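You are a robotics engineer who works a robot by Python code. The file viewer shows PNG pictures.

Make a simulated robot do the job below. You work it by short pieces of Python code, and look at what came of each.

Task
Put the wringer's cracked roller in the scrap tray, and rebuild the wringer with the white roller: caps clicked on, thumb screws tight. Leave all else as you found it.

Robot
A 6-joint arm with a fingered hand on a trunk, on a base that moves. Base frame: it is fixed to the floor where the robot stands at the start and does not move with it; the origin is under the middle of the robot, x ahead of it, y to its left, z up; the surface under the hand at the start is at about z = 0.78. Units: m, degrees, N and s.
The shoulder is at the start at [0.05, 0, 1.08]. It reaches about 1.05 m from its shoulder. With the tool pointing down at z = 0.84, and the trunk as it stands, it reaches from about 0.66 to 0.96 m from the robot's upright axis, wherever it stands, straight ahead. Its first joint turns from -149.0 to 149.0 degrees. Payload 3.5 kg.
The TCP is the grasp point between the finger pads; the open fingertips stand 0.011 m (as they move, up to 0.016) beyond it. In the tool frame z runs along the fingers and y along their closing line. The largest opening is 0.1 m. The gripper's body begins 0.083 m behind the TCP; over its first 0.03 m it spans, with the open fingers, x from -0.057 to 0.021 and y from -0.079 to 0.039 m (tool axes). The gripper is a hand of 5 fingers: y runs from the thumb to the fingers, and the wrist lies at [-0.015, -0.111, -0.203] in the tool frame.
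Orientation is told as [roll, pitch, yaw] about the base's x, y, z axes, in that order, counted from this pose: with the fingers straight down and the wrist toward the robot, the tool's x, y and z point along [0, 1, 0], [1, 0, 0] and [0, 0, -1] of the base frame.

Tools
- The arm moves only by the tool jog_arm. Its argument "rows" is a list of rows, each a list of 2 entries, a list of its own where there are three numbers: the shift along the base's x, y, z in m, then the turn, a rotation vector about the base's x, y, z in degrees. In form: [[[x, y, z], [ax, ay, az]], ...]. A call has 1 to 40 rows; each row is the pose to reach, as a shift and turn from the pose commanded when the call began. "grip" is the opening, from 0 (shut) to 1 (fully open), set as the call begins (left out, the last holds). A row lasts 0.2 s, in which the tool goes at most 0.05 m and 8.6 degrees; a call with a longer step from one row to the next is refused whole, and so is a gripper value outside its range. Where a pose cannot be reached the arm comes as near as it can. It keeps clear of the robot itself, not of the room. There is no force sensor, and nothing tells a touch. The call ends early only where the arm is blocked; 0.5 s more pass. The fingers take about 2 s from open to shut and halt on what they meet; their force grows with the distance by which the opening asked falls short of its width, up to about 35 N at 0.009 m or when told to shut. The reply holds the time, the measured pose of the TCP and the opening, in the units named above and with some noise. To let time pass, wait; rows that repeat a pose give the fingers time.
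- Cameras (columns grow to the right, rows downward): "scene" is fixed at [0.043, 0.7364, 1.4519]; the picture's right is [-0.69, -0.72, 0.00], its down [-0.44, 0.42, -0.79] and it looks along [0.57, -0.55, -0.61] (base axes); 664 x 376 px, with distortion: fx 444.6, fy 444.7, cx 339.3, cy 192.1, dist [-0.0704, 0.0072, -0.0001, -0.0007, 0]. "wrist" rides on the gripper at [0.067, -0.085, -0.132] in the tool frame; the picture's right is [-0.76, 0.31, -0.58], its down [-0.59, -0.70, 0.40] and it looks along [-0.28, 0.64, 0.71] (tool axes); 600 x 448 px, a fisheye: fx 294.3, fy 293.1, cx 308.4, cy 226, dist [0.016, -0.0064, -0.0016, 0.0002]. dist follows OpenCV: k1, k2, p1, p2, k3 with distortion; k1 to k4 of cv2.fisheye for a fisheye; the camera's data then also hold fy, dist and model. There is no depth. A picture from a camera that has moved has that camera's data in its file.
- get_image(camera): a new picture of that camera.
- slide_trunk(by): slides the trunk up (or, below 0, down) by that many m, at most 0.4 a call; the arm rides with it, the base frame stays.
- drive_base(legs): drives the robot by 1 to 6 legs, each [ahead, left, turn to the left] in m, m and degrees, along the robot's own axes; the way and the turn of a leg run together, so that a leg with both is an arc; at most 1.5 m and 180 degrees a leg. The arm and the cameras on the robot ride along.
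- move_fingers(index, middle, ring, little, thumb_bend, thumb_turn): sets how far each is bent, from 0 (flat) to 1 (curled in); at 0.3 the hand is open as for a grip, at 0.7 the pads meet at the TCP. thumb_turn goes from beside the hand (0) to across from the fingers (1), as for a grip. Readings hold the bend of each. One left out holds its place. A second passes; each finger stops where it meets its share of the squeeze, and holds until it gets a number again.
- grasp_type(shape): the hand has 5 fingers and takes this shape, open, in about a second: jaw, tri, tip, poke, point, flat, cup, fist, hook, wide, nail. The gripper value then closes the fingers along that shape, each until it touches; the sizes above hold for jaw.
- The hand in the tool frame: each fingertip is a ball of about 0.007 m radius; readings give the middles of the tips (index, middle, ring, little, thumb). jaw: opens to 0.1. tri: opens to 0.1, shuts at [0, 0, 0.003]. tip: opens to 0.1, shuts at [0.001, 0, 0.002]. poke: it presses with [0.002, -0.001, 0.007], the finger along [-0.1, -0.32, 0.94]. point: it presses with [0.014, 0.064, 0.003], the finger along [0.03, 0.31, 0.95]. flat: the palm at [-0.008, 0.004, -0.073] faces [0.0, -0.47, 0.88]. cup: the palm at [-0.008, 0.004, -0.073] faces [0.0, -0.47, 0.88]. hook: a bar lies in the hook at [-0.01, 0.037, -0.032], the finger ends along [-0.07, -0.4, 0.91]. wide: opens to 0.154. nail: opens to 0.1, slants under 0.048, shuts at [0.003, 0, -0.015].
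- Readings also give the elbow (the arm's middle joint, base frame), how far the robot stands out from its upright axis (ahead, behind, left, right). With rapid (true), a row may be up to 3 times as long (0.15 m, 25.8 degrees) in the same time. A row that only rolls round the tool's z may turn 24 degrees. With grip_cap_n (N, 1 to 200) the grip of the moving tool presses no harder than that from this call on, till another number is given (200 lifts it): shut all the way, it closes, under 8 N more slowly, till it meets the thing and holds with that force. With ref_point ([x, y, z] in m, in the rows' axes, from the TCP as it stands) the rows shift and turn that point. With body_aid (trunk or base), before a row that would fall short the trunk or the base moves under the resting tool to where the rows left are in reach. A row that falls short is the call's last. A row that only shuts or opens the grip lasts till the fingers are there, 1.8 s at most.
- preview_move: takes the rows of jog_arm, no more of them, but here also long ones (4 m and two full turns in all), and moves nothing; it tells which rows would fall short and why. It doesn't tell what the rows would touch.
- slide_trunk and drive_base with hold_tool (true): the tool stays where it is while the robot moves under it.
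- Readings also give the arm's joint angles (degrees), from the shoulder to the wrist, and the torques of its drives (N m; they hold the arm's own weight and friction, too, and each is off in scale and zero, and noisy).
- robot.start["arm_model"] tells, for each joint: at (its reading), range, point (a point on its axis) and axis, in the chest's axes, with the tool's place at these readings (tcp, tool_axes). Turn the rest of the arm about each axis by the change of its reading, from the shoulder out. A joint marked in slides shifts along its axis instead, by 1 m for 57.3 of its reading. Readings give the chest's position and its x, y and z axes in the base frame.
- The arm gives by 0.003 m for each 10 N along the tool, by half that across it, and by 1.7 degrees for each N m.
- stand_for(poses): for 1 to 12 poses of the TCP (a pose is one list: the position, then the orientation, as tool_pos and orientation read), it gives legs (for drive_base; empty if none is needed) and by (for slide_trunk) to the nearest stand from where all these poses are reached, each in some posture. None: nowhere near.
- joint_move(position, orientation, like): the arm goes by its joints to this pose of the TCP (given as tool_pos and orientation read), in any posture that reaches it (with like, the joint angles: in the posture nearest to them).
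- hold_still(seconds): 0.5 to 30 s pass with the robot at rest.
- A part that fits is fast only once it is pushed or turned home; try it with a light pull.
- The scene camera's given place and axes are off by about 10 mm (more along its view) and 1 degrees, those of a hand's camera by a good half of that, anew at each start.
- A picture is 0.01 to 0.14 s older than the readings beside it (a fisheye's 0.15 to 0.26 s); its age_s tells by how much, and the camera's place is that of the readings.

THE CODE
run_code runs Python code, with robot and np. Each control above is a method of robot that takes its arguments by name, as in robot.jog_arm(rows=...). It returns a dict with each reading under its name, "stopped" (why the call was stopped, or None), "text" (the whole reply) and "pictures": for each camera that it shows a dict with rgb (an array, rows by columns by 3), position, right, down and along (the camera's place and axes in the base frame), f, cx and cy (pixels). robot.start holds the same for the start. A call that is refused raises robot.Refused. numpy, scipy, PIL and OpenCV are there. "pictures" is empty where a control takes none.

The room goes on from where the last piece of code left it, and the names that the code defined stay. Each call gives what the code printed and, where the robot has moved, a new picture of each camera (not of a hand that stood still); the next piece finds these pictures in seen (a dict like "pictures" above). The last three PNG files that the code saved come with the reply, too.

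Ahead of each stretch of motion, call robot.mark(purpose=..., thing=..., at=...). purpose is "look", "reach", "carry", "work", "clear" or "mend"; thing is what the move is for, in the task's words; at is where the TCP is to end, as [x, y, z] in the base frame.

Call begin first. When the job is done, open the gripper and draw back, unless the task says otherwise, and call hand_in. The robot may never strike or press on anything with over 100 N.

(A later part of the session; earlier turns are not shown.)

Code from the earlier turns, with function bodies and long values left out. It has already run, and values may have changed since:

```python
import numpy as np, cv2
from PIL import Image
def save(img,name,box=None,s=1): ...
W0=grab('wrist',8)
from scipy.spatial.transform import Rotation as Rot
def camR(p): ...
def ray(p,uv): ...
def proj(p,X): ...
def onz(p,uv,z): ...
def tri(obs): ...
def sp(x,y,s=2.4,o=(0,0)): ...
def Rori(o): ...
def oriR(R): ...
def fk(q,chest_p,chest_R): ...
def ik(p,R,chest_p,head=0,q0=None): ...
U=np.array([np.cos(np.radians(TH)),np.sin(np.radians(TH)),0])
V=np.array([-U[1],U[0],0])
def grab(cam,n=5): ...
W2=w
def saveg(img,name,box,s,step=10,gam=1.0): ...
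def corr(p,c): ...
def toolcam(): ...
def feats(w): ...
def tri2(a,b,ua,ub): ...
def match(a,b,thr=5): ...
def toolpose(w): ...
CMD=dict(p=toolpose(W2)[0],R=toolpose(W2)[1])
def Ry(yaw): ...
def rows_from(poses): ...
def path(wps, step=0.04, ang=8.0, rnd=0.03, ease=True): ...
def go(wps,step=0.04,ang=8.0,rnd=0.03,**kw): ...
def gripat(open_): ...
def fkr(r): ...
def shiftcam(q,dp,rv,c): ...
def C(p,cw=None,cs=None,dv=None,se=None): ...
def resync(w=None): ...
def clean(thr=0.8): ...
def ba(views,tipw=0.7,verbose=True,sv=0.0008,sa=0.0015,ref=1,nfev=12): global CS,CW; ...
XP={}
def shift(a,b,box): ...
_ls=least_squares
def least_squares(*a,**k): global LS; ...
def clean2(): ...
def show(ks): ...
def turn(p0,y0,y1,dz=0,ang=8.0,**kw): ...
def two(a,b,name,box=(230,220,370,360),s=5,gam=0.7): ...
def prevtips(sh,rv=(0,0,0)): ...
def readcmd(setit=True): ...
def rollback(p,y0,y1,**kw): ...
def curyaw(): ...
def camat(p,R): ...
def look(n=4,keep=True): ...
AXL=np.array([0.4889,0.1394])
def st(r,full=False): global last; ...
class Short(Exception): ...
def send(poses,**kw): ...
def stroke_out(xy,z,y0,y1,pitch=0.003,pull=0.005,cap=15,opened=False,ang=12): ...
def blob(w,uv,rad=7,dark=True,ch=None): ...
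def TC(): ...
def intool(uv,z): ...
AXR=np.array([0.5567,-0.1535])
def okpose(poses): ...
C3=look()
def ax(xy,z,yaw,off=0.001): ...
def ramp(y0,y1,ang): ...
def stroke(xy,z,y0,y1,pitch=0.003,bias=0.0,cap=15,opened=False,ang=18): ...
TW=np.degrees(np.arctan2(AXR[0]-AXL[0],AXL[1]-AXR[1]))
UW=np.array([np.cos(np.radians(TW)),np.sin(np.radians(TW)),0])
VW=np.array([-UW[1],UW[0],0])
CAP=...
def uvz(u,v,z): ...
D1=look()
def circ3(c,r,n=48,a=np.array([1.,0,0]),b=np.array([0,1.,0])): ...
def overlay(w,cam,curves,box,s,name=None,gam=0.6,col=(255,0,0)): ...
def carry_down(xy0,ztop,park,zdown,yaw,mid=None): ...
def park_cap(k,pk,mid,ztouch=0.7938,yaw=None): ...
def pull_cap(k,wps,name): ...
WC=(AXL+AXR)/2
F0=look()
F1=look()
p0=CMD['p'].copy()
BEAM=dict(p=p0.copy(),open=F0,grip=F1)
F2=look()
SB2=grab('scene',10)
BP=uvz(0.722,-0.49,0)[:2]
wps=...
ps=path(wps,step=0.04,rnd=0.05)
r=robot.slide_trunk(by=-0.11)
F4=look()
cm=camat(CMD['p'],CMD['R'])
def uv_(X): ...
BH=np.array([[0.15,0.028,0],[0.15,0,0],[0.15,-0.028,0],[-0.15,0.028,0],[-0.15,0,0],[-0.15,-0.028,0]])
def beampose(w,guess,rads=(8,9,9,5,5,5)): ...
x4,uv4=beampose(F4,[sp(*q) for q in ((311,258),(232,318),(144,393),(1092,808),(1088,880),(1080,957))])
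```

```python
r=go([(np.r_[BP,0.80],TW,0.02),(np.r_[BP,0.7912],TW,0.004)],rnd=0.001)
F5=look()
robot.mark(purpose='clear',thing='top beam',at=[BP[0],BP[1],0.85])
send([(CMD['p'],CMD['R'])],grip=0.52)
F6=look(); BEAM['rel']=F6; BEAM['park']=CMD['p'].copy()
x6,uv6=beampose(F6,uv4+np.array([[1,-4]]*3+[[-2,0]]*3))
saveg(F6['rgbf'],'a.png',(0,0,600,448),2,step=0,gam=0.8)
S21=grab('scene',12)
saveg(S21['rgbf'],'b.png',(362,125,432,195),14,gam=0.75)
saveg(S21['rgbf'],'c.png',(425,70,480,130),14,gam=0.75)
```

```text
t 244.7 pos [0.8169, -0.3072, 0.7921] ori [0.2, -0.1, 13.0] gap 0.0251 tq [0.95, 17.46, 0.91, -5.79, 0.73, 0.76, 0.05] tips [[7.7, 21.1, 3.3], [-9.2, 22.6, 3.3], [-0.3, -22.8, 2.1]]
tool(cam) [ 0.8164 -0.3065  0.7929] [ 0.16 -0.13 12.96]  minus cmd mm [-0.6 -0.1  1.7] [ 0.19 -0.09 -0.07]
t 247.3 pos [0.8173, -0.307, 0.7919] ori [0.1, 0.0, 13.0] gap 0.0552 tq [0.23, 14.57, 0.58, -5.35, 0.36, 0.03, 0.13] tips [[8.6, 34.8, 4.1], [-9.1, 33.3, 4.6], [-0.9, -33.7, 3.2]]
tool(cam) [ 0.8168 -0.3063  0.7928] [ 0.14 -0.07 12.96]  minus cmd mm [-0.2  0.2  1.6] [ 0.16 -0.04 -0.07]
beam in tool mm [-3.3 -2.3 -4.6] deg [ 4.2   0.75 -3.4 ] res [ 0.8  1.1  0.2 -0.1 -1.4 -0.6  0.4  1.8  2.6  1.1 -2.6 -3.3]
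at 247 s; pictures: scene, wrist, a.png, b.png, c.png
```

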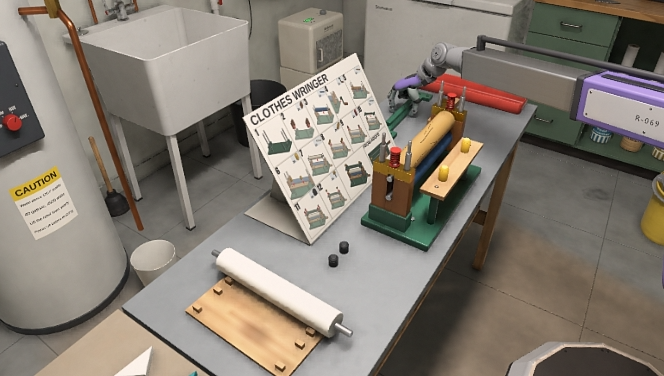

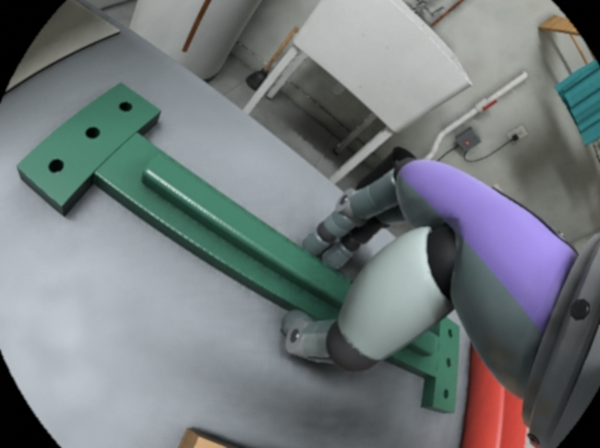

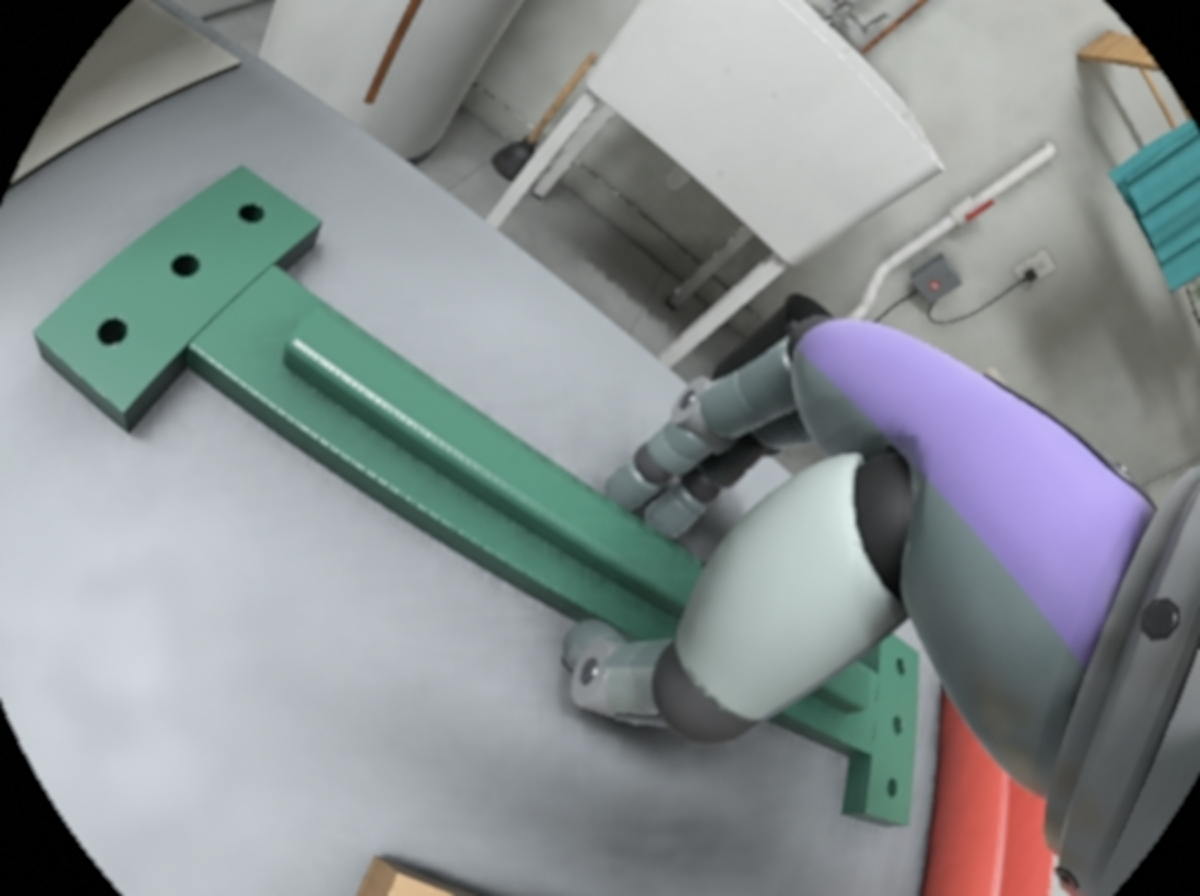

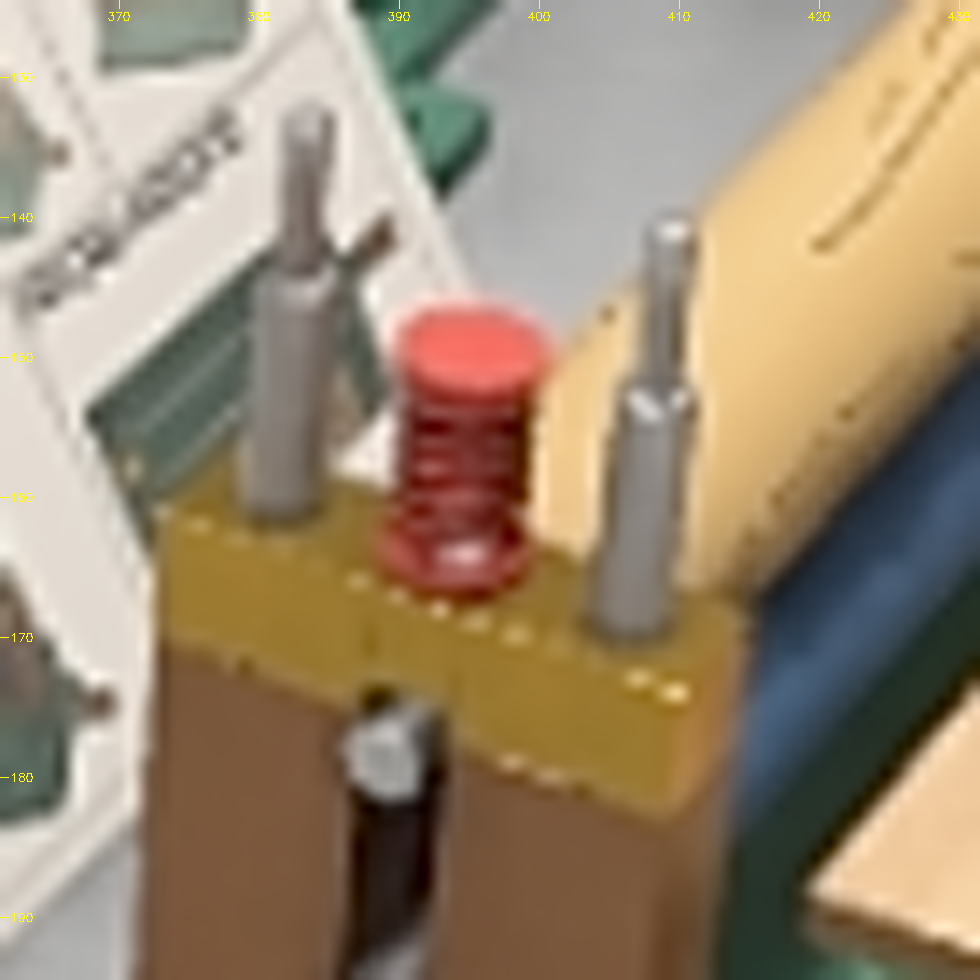

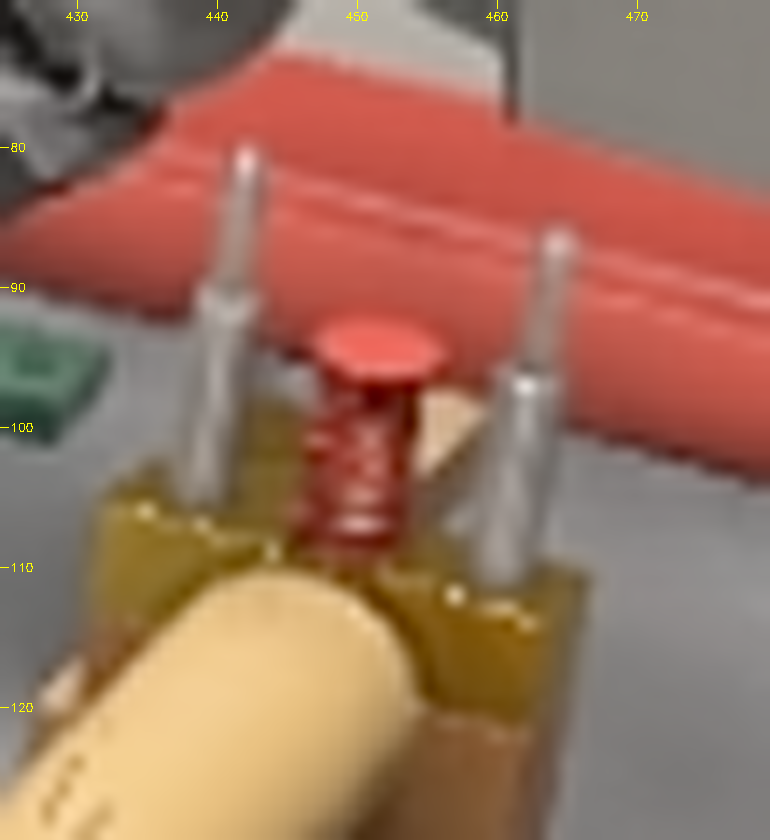

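```python
x6,uv6=beampose(F6,[sp(*q,s=2) for q in ((251,213),(185,265),(112,331),(900,666),(897,724),(892,788))])
SC=C(S21)
def onaxis(cam,uv,xy):
    d=ray(cam,uv); o=cam['position']; t=((np.array(xy)-o[:2])@d[:2])/(d[:2]@d[:2]); X=o+t*d; return X[2],np.round((X[:2]-xy)*1000,1)
for n,uv,xy in (('springtop L',(395.4,149.2),AXL),('springbot L',(394,163.5),AXL),('rodbase LF',(406.7,168.3),CAP['LF']['xy']),('rodtop LF',(409.5,140.8),CAP['LF']['xy']),('shoulder LF',(408.5,152.7),CAP['LF']['xy']),('rodtop LB',(383.5,132.9),CAP['LB']['xy']),
   ('springtop R',(451.7,94.3),AXR),('rodtop RF',(464.3,86.7),CAP['RF']['xy']),('rodtop RB',(442.1,80.8),CAP['RB']['xy'])):
    print(n,onaxis(SC,uv,xy))
def wl(X,o=AXL): return np.round(np.array([(X-np.r_[o,0])@UW,(X-np.r_[o,0])@VW,X[2]])*1000,1)
for n,uv in (('FL top',(409.8,174)),('BL top',(372.8,161.2)),('FR top',(414.8,167.3))): print(n,wl(onz(SC,uv,0.958)),wl(onz(SC,uv,0.960)))
X=onz(SC,(409.8,174),0.959); print('block bottom',onaxis(SC,(409,182.7),X[:2]))
for vv in (0.015,0.02,0.025): print('axle',vv,onaxis(SC,(388.8,178.3),AXL+vv*VW[:2]),onaxis(SC,(388,197.2),AXL+vv*VW[:2]))
saveg(F2['rgbf'],'a.png',(30,160,150,310),8,gam=0.6)
saveg(F2['rgbf'],'b.png',(290,345,450,440),8,gam=0.6)
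saveg(C3['rgbf'],'c.png',(150,270,270,420),8,gam=0.6)
```

```text
beam in tool mm [ 0.4 -0.5 -1.3] deg [ 0.04 -0.18 -2.72] res [ 0.   0.  -0.1  0.   0.  -0.   0.   0.  -0.   0.  -0.  -0.1]
springtop L (np.float64(0.9903320376465845), array([-0.2, -0.2]))
springbot L (np.float64(0.9567699773019682), array([-0.1, -0.1]))
rodbase LF (np.float64(0.9556884408389825), array([-0.2, -0.2]))
rodtop LF (np.float64(1.0185077204057682), array([0.2, 0.1]))
shoulder LF (np.float64(0.9920392687315648), array([-0.3, -0.2]))
rodtop LB (np.float64(1.0179001826717715), array([-0.1, -0.1]))
springtop R (np.float64(0.9890052664728529), array([0., 0.]))
rodtop RF (np.float64(1.0157943706968862), array([0.6, 0.3]))
rodtop RB (np.float64(1.0168704625448601), array([0.7, 0.5]))
FL top [-43.1  17.3 958. ] [-44.2  20.  960. ]
BL top [ 38.6  17.5 958. ] [ 37.2  20.2 960. ]
FR top [-41.4  -8.8 958. ] [-42.5  -6.  960. ]
block bottom (np.float64(0.938294751455452), array([-0.4, -0.3]))
axle 0.015 (np.float64(0.9293014310966135), array([1.1, 0.8])) (np.float64(0.8811379238009218), array([-0.2, -0.2]))
axle 0.02 (np.float64(0.9325396264800676), array([-0.6, -0.4])) (np.float64(0.8846785257691379), array([-1.9, -1.5]))
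axle 0.025 (np.float64(0.9357778218635218), array([-2.2, -1.7])) (np.float64(0.8882191277373539), array([-3.5, -2.8]))
at 247 s; pictures: a.png, b.png, c.png
```

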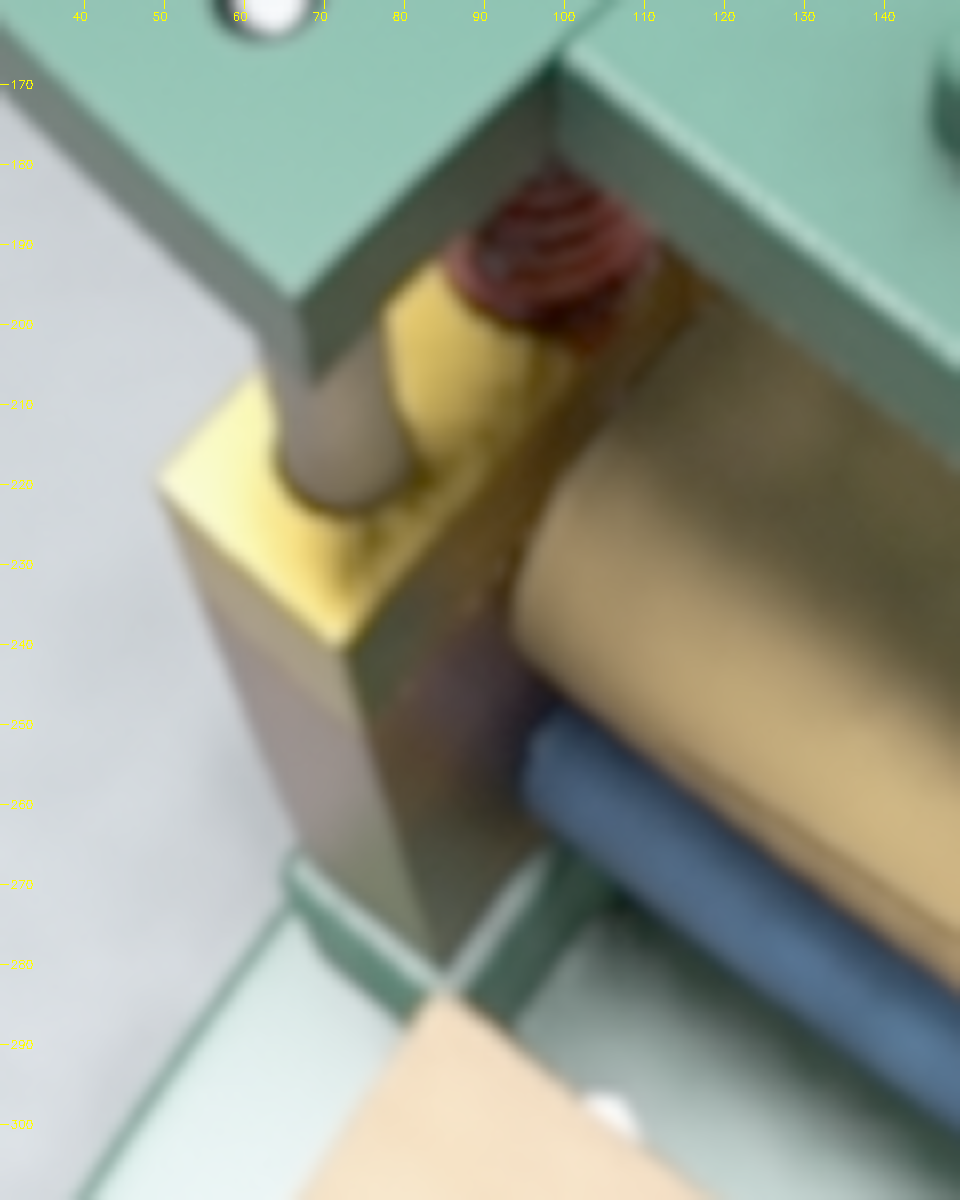

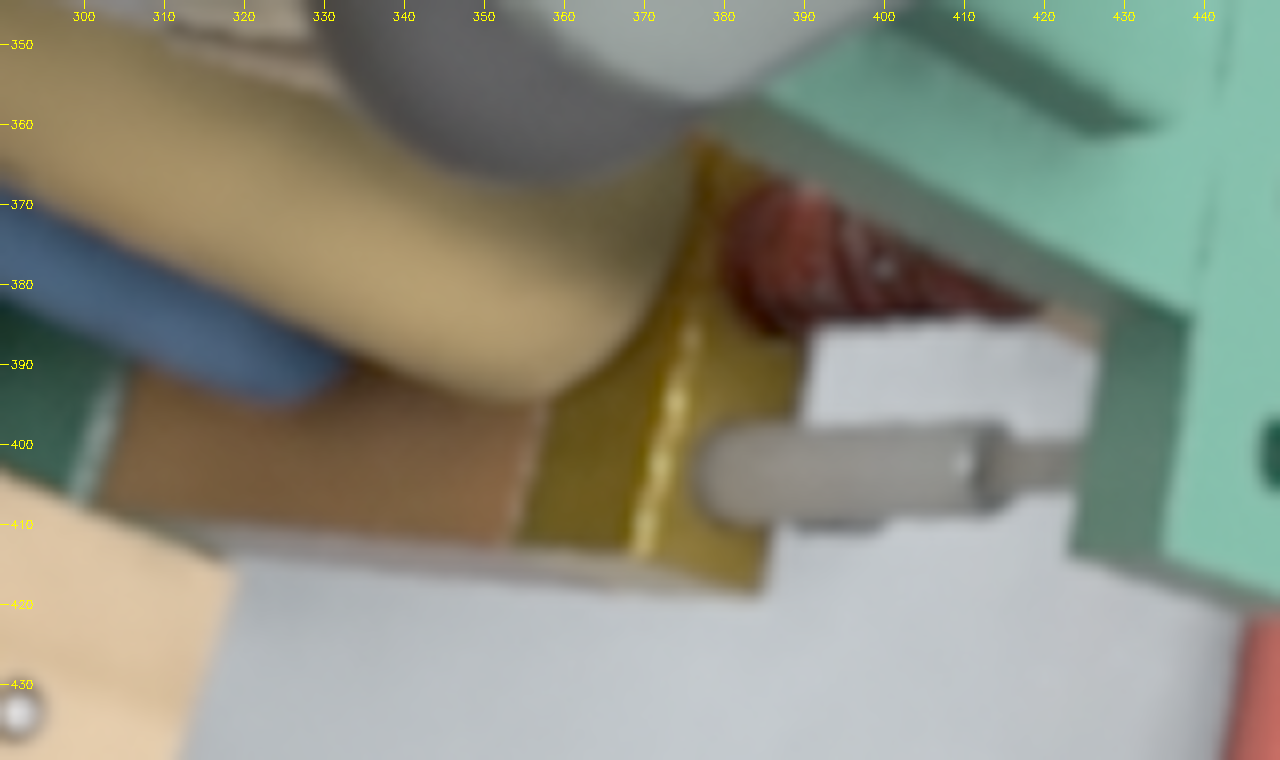

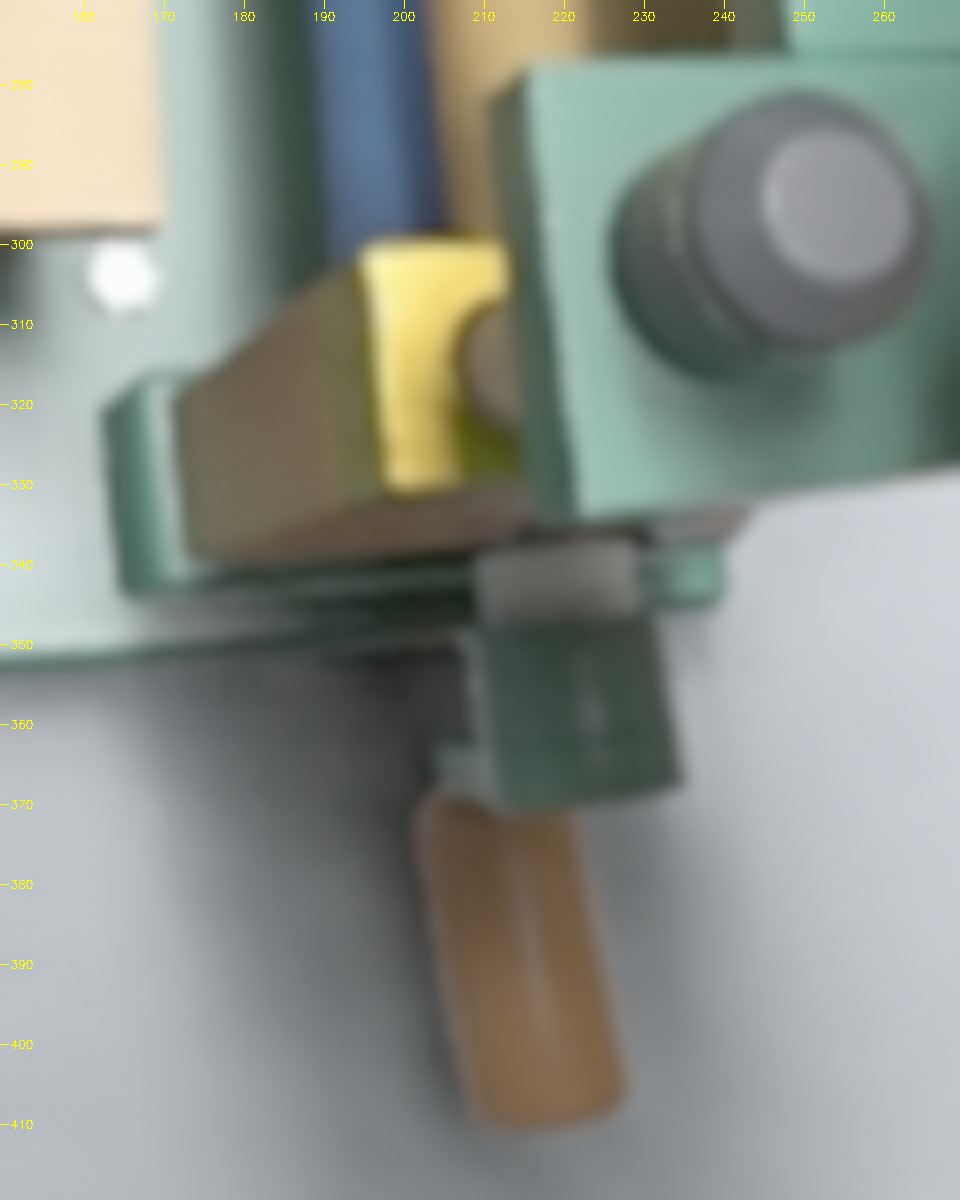

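```python
TL,TR,BL=XP['signTL'],XP['signTR'],XP['signBL']
def rect(w,a0,a1,b0,b1,res=0.00015,cam=None):
    cam=C(w) if cam is None else cam
    ex=(TR-TL); ey=(BL-TL); nx=int((a1-a0)*np.linalg.norm(ex)/res); ny=int((b1-b0)*np.linalg.norm(ey)/res)
    A,B=np.meshgrid(np.linspace(a0,a1,nx),np.linspace(b0,b1,ny)); X=TL+A[...,None]*ex+B[...,None]*ey
    uv=proj(cam,X.reshape(-1,3)).reshape(ny,nx,2).astype(np.float32)
    return np.clip(cv2.remap(w['rgbf'],uv[...,0],uv[...,1],cv2.INTER_CUBIC),0,255).astype(np.uint8)
ims=[rect(w_,0.38,0.82,0.38,0.70) for w_ in (F0,W0,D1)]
Image.fromarray(np.vstack(ims[:2])).save('a.png')
Image.fromarray(rect(W2,0,1,0,1,0.0003)).save('b.png')
```

```text
at 247 s; pictures: a.png, b.png
```

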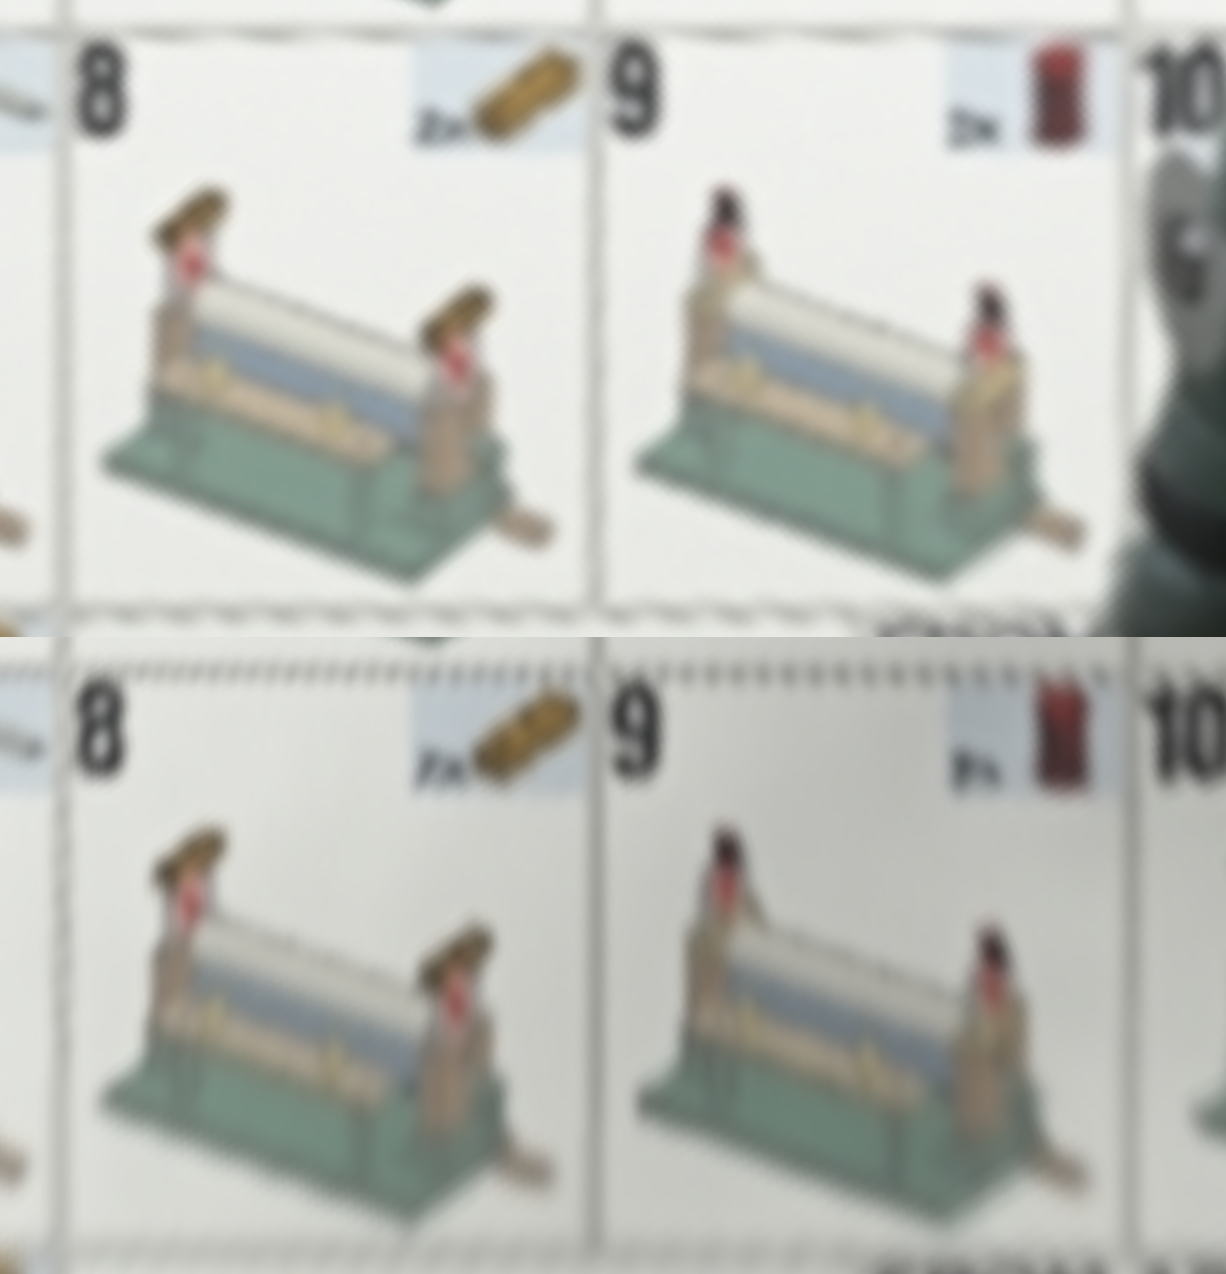

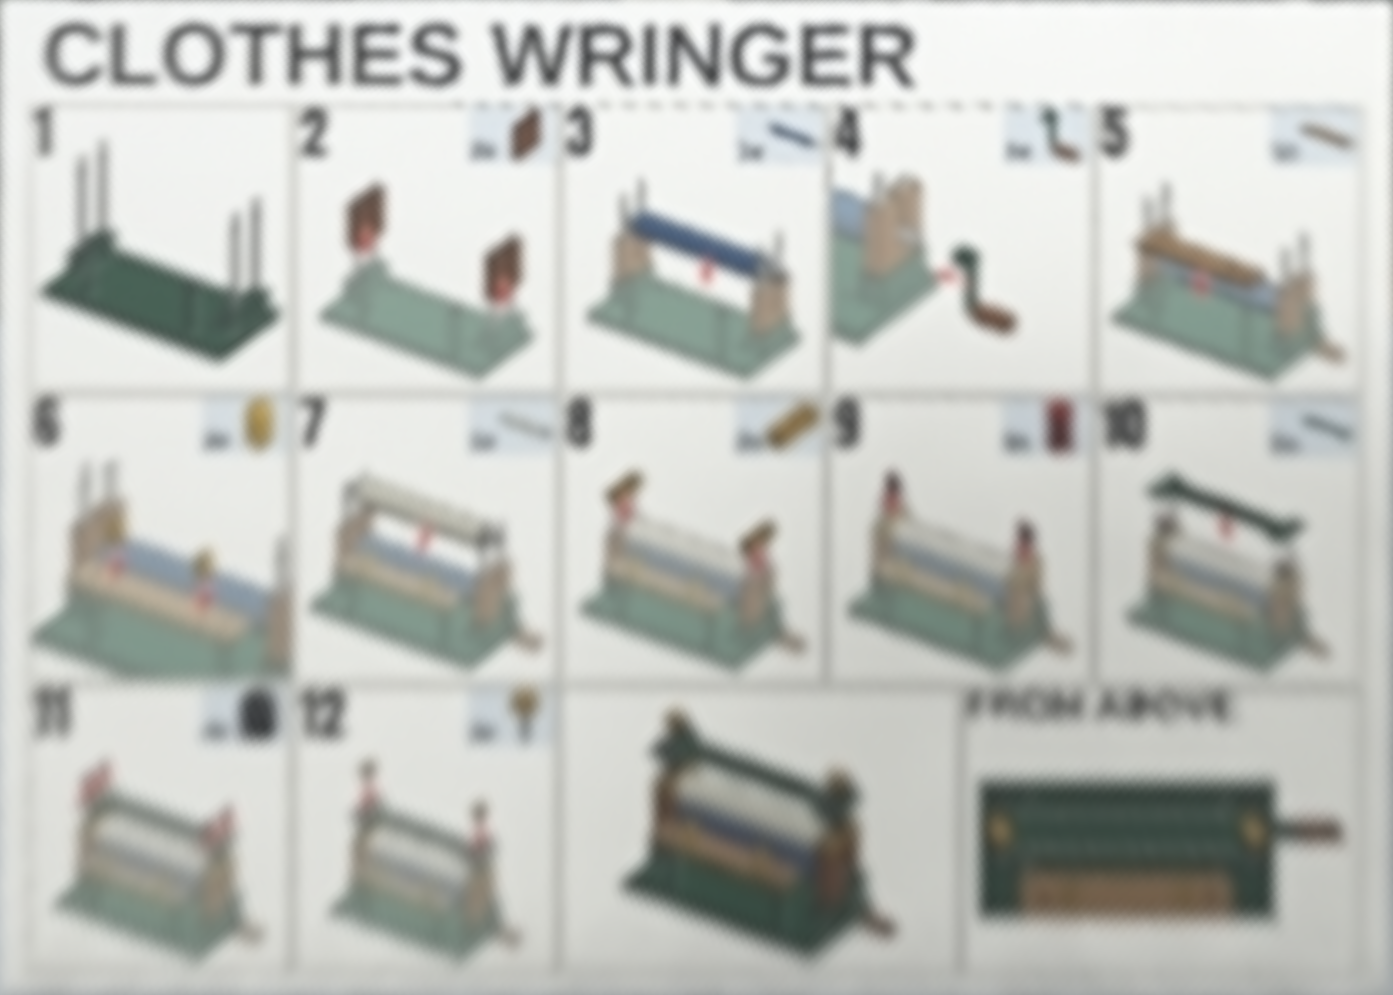

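```python
robot.mark(purpose='reach',thing='right bearing block',at=[AXR[0],AXR[1],0.9525])
send(path([(np.r_[BP,0.84],TW,0.025)],ease=False))
wps=[(uvz(0.66,-0.45,1.0),TW),(uvz(0.56,-0.35,1.06),TW),(np.r_[AXR,1.055],TW),(np.r_[AXR,0.965],TW,0.025)]
ps=path(wps,step=0.048,rnd=0.035); print(okpose(ps))
send(ps,grip=1.0)
G0=look(); S22=grab('scene',10)
saveg(G0['rgbf'],'a.png',(200,160,440,410),5,gam=0.6)
saveg(S22['rgbf'],'b.png',(415,50,495,135),12,gam=0.7)
```

```text
t 248.2 pos [0.8151, -0.3062, 0.8399] ori [0.1, -0.1, 13.0] gap 0.0536 tq [0.08, 16.42, 1.31, -2.95, 0.56, 0.49, 0.12] tips [[8.2, 32.7, 4.0], [-9.1, 33.3, 4.6], [-0.9, -33.7, 3.2]]
(True, 'every row is in reach')
t 252.0 pos [0.5571, -0.1547, 0.9651] ori [0.1, -0.1, 13.1] gap 0.1 tq [1.23, 9.45, 1.01, 3.62, 0.37, 0.55, 0.04] tips [[9.4, 56.0, 0.1], [-9.2, 57.1, 3.7], [0.9, -58.5, 3.4]]
tool(cam) [ 0.5562 -0.1541  0.9646] [ 0.05 -0.14 13.07]  minus cmd mm [-0.5 -0.6 -0.4] [ 0.07 -0.12  0.04]
at 252 s; pictures: scene, wrist, a.png, b.png
```

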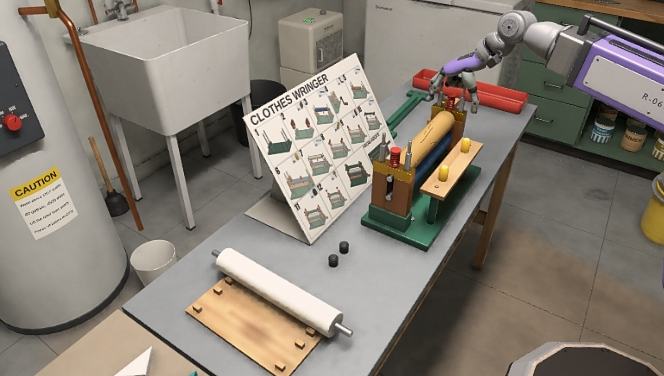

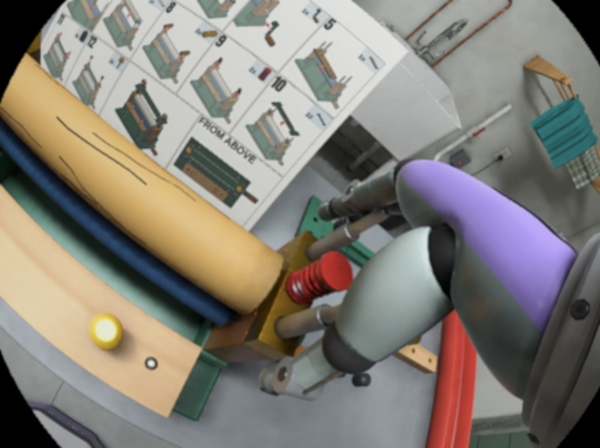

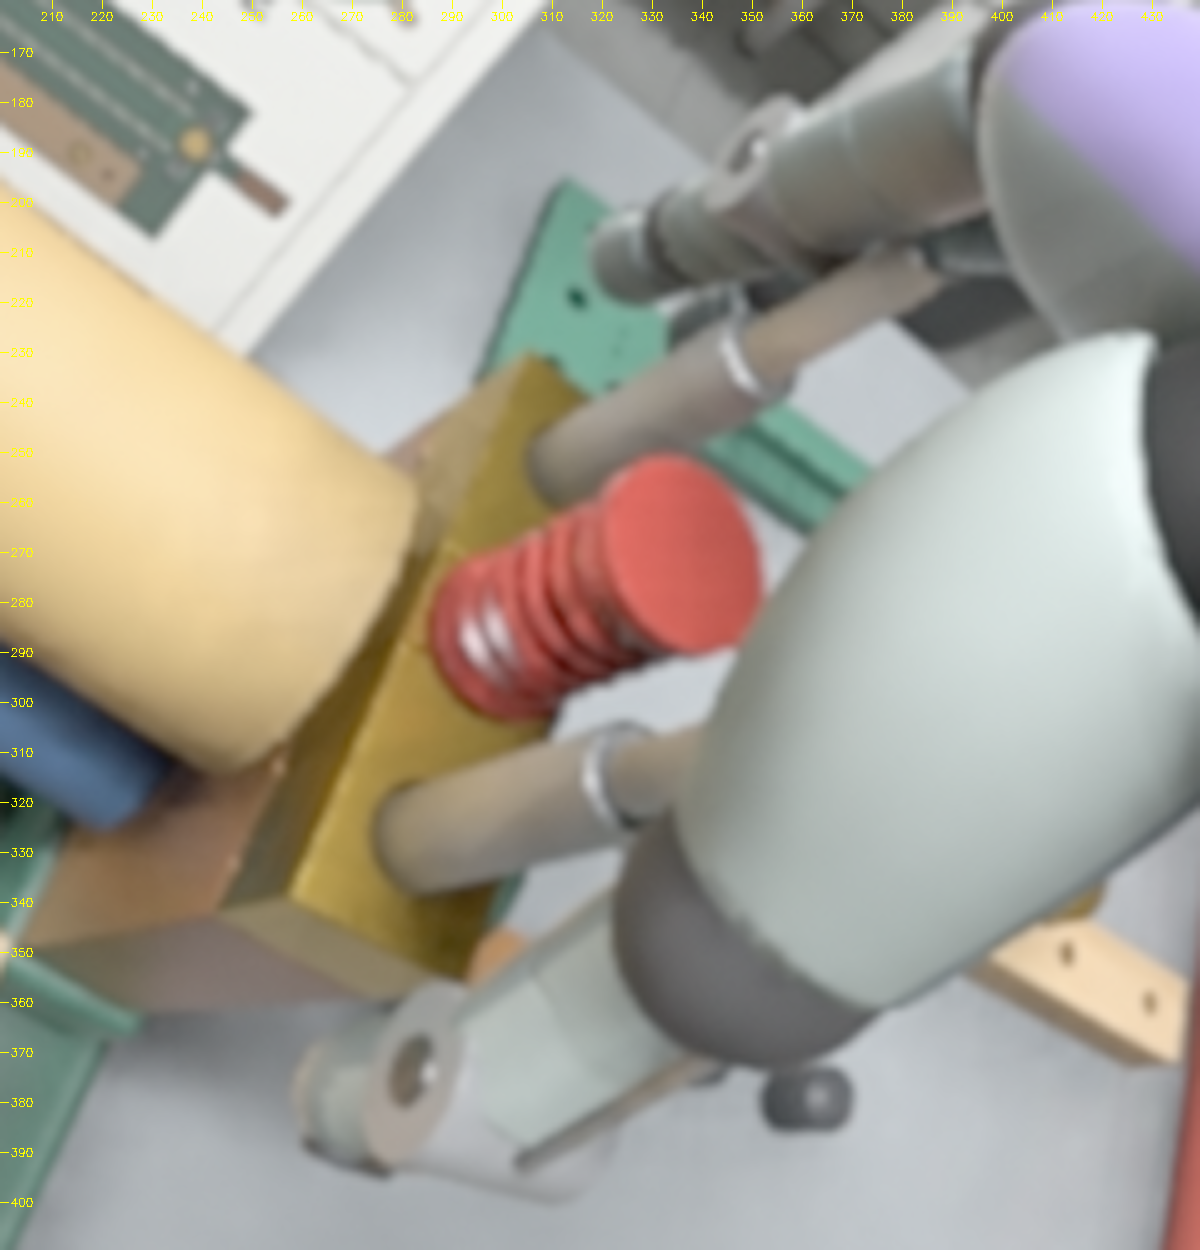

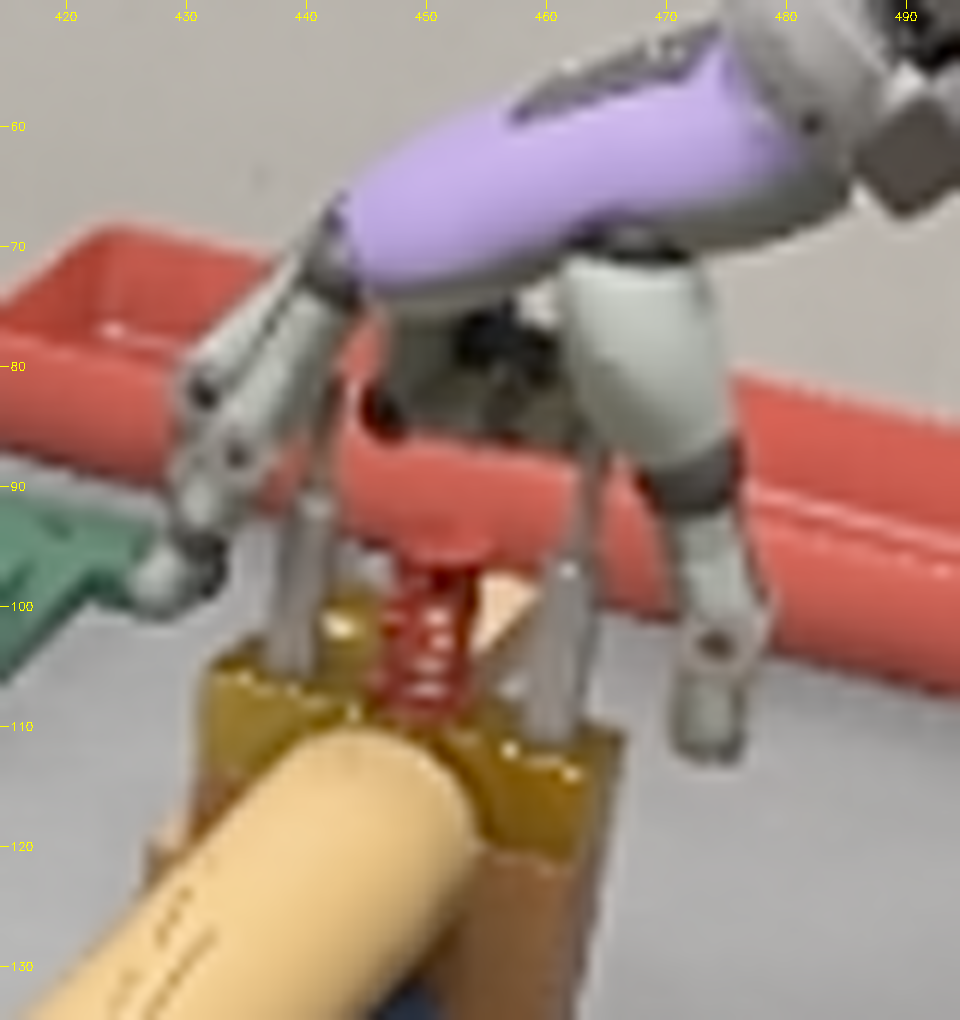

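```python
cm=camat(CMD['p'],CMD['R']); SC=C(S22)
def tl(uw,us):
    X,e=tri([(cm,uw),(SC,us)]); return np.round(CMD['R'].T@(X-CMD['p'])*1000,1),np.round(np.ravel(e),1), round(np.linalg.norm(X-cm['position']),3)
for n,a,b in (('thumb tip',(273,378),(473.5,110)),('IP bolt',(282,374),(474,103)),('MCP',(355,338),(472,88.5)),('meta mid',(392,285),(468.5,78)),('CMC',(447,255),(467,69.5)),('idx tip',(327,211),(428.5,98)),('idx PIP bolt',(350,189),(434,87)),('idx MCP',(408,180),(442.5,71.5)),('rodRB top',(384,213.5),(442.1,80.8))):
    print(n,tl(a,b))
print(last['fingertips'],last['bend'])
```

```text
thumb tip (array([  1.7, -59.6,   0.3]), array([-0.1,  0.5, -0.1, -0. ]), np.float64(0.151))
IP bolt (array([  9.4, -60.1, -21.2]), array([ 0.2, -0.8,  0.2,  0. ]), np.float64(0.129))
MCP (array([  3.5, -45.9, -53.2]), array([-1.9,  3.3, -0.5, -0.4]), np.float64(0.11))
meta mid (array([ 17.5, -38.5, -81.4]), array([ 0.1, -0. ,  0. ,  0. ]), np.float64(0.087))
CMC (array([ 12. , -30.2, -97.3]), array([ 2.1, -0.9,  0. ,  0.3]), np.float64(0.087))
idx tip (array([ 9.3, 53.9, -3. ]), array([ 0.6, -0.6,  0.1,  0.2]), np.float64(0.2))
idx PIP bolt (array([ 17.6,  40.7, -39. ]), array([ 0.4, -0.3,  0. ,  0.1]), np.float64(0.166))
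idx MCP (array([  9. ,  27.7, -76.7]), array([ 3.5, -1.8,  0.1,  0.8]), np.float64(0.14))
rodRB top (array([ -0.3,  28.8, -50.9]), array([ 1.1, -0.7,  0.1,  0.3]), np.float64(0.157))
[[0.0094, 0.056, 0.0001], [-0.0092, 0.0571, 0.0037], [-0.0234, -0.0177, -0.0408], [-0.0331, -0.0161, -0.0489], [0.0009, -0.0585, 0.0034]] [0.3, 0.3, 0.94, 0.96, 0.27, 0.98]
at 252 s; pictures: none, as the robot has not moved
```

```python
RL=Rot.from_rotvec(UW*np.radians(25)).as_matrix()@Ry(TW)
BRP=uvz(0.50,-0.575,0)[:2]; BLP=uvz(0.47,0.225,0)[:2]
for nm,p_ in (('R',np.r_[AXR,0.95]),('Rup',np.r_[AXR,1.06]),('L',np.r_[AXL,0.95]),('Lup',np.r_[AXL,1.06]),('Rp',np.r_[BRP,0.795]),('Lp',np.r_[BLP,0.795])): print(nm,okpose([(p_,RL)]))
r=go([(np.r_[AXR,1.005],TW,0.025),(np.r_[AXR,1.035],RL)],rnd=0.001)
r=robot.grasp_type(shape='tip'); st(r); print(r['fingertips'],r['bend'])
G1=look(); S23=grab('scene',10)
saveg(G1['rgbf'],'a.png',(170,150,440,410),4,gam=0.6)
saveg(S23['rgbf'],'b.png',(415,20,505,135),9,gam=0.7)
```

```text
R (True, 'every row is in reach')
Rup (True, 'every row is in reach')
L (True, 'every row is in reach')
Lup (True, 'every row is in reach')
Rp (True, 'every row is in reach')
Lp (False, 'would fall short: row 1 (row 1: joint 3 at its end (1 is at the shoulder); short by 0.364 m and 17.0 degrees; another posture of the arm reaches the last pose; with body_aid the robot looks for a place from which the rows are in reach)')
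t 253.6 pos [0.5561, -0.1558, 1.034] ori [25.0, -0.2, 12.9] gap 0.1 tq [0.46, 11.12, 1.46, 7.03, 0.85, 0.43, 0.07] tips [[9.4, 56.0, 0.1], [-9.2, 57.1, 3.7], [0.9, -58.5, 3.4]]
t 254.5 pos [0.556, -0.1558, 1.034] ori [24.9, -0.1, 13.0] gap 0.1 tq [0.31, 11.58, 1.13, 6.53, 0.8, 0.28, 0.22] tips [[1.4, 55.1, -1.4], [-8.8, -8.2, -25.2], [0.9, -58.5, 3.4]]
[[0.0014, 0.0551, -0.0014], [-0.0088, -0.0082, -0.0252], [-0.0234, -0.0177, -0.0408], [-0.0331, -0.0161, -0.0489], [0.0009, -0.0585, 0.0034]] [0.3, 0.87, 0.94, 0.96, 0.29, 0.98]
tool(cam) [ 0.5564 -0.1549  1.0346] [24.9  -0.27 12.96]  minus cmd mm [-0.3 -1.4 -0.4] [-0.04 -0.29 -0.07]
at 255 s; pictures: scene, wrist, a.png, b.png
```

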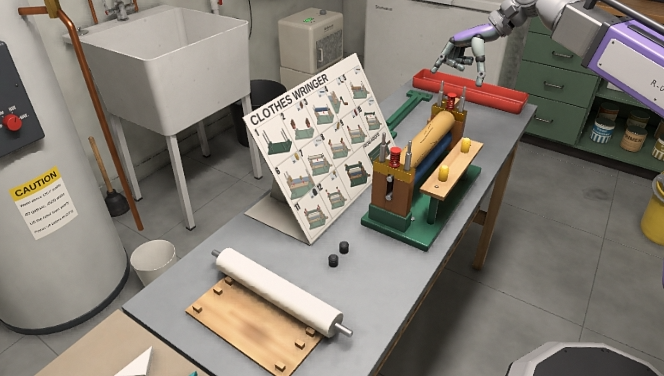

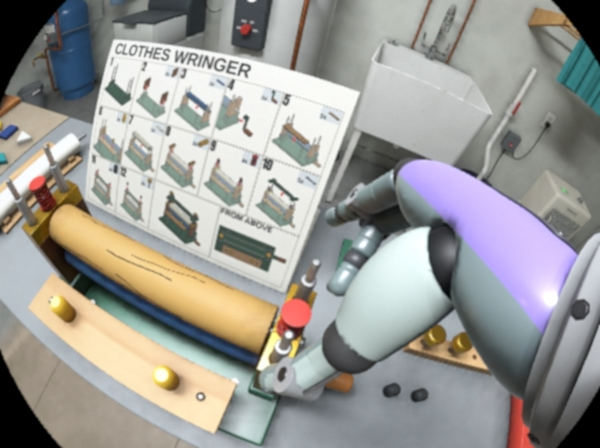

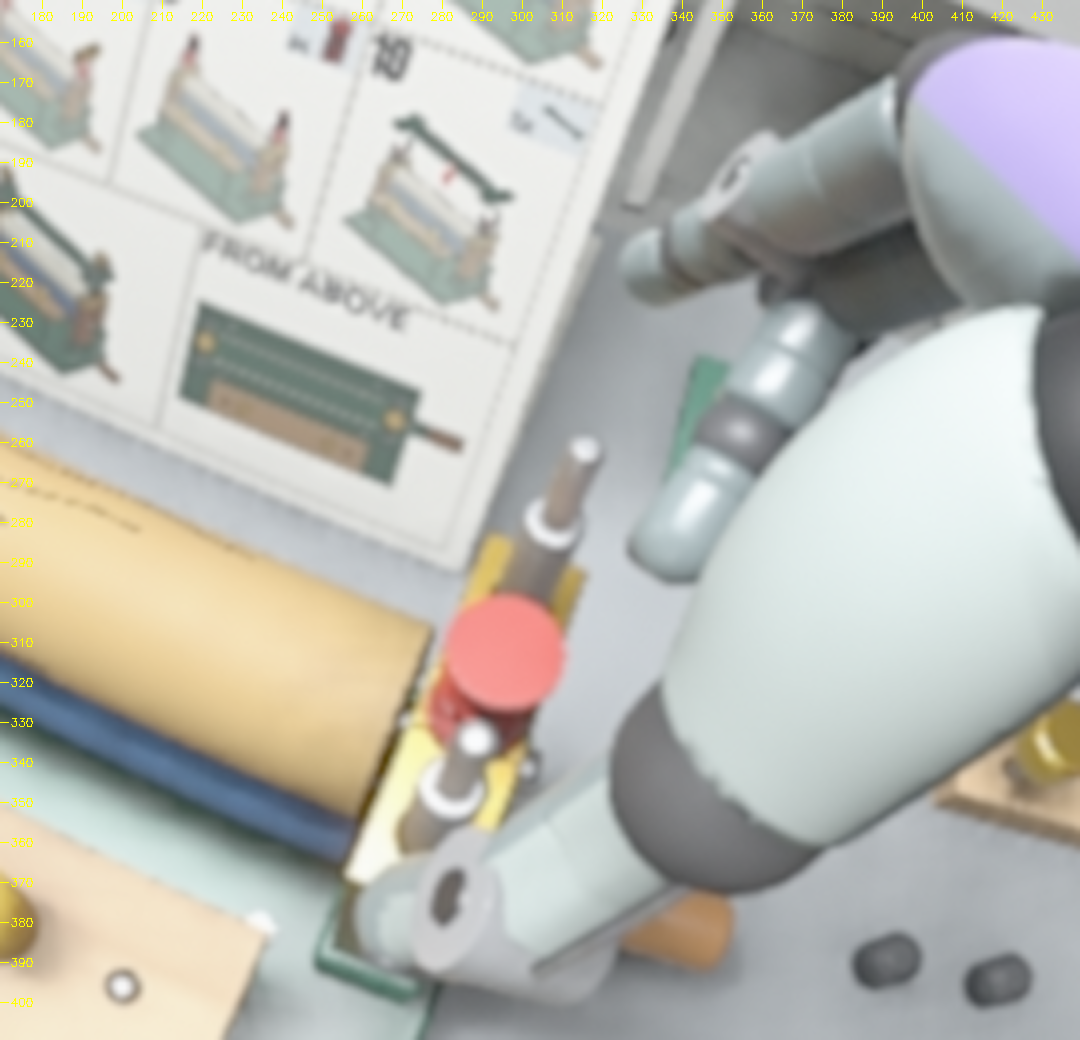

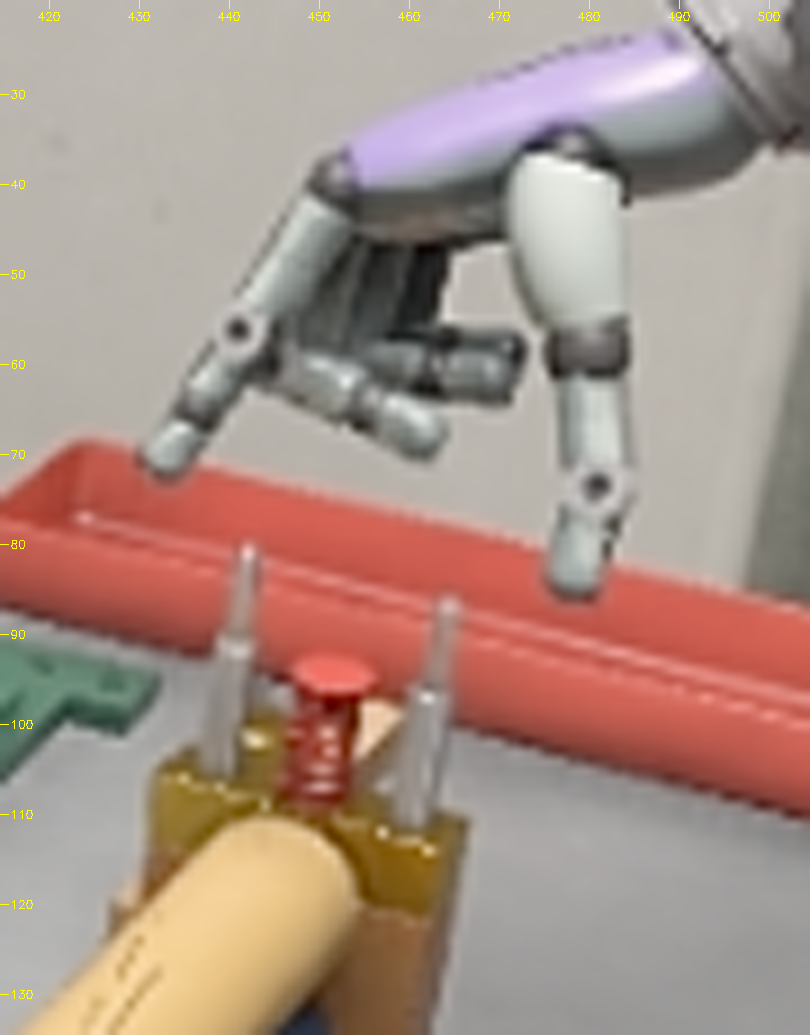

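```python
GR=np.r_[AXR,0.9505]-0.0015*VW+0.001*UW
r=go([(GR+[0,0,0.03],RL,0.025),(GR,RL,0.012)],rnd=0.001)
G2_=look(); S24=grab('scene',10)
saveg(G2_['rgbf'],'a.png',(200,160,440,410),4,gam=0.6)
saveg(S24['rgbf'],'b.png',(415,50,495,135),11,gam=0.7)
```

```text
t 256.1 pos [0.5567, -0.1548, 0.9502] ori [24.9, -0.3, 13.0] gap 0.1 tq [0.61, 11.58, 0.66, 0.68, 0.84, 0.28, 0.12] tips [[1.4, 55.1, -1.4], [-8.0, -11.5, -32.0], [0.9, -58.5, 3.4]]
tool(cam) [ 0.5575 -0.156   0.9501] [25.   -0.31 13.06]  minus cmd mm [-0.5 -1.3 -0.4] [ 0.07 -0.3   0.03]
at 256 s; pictures: scene, wrist, a.png, b.png
```

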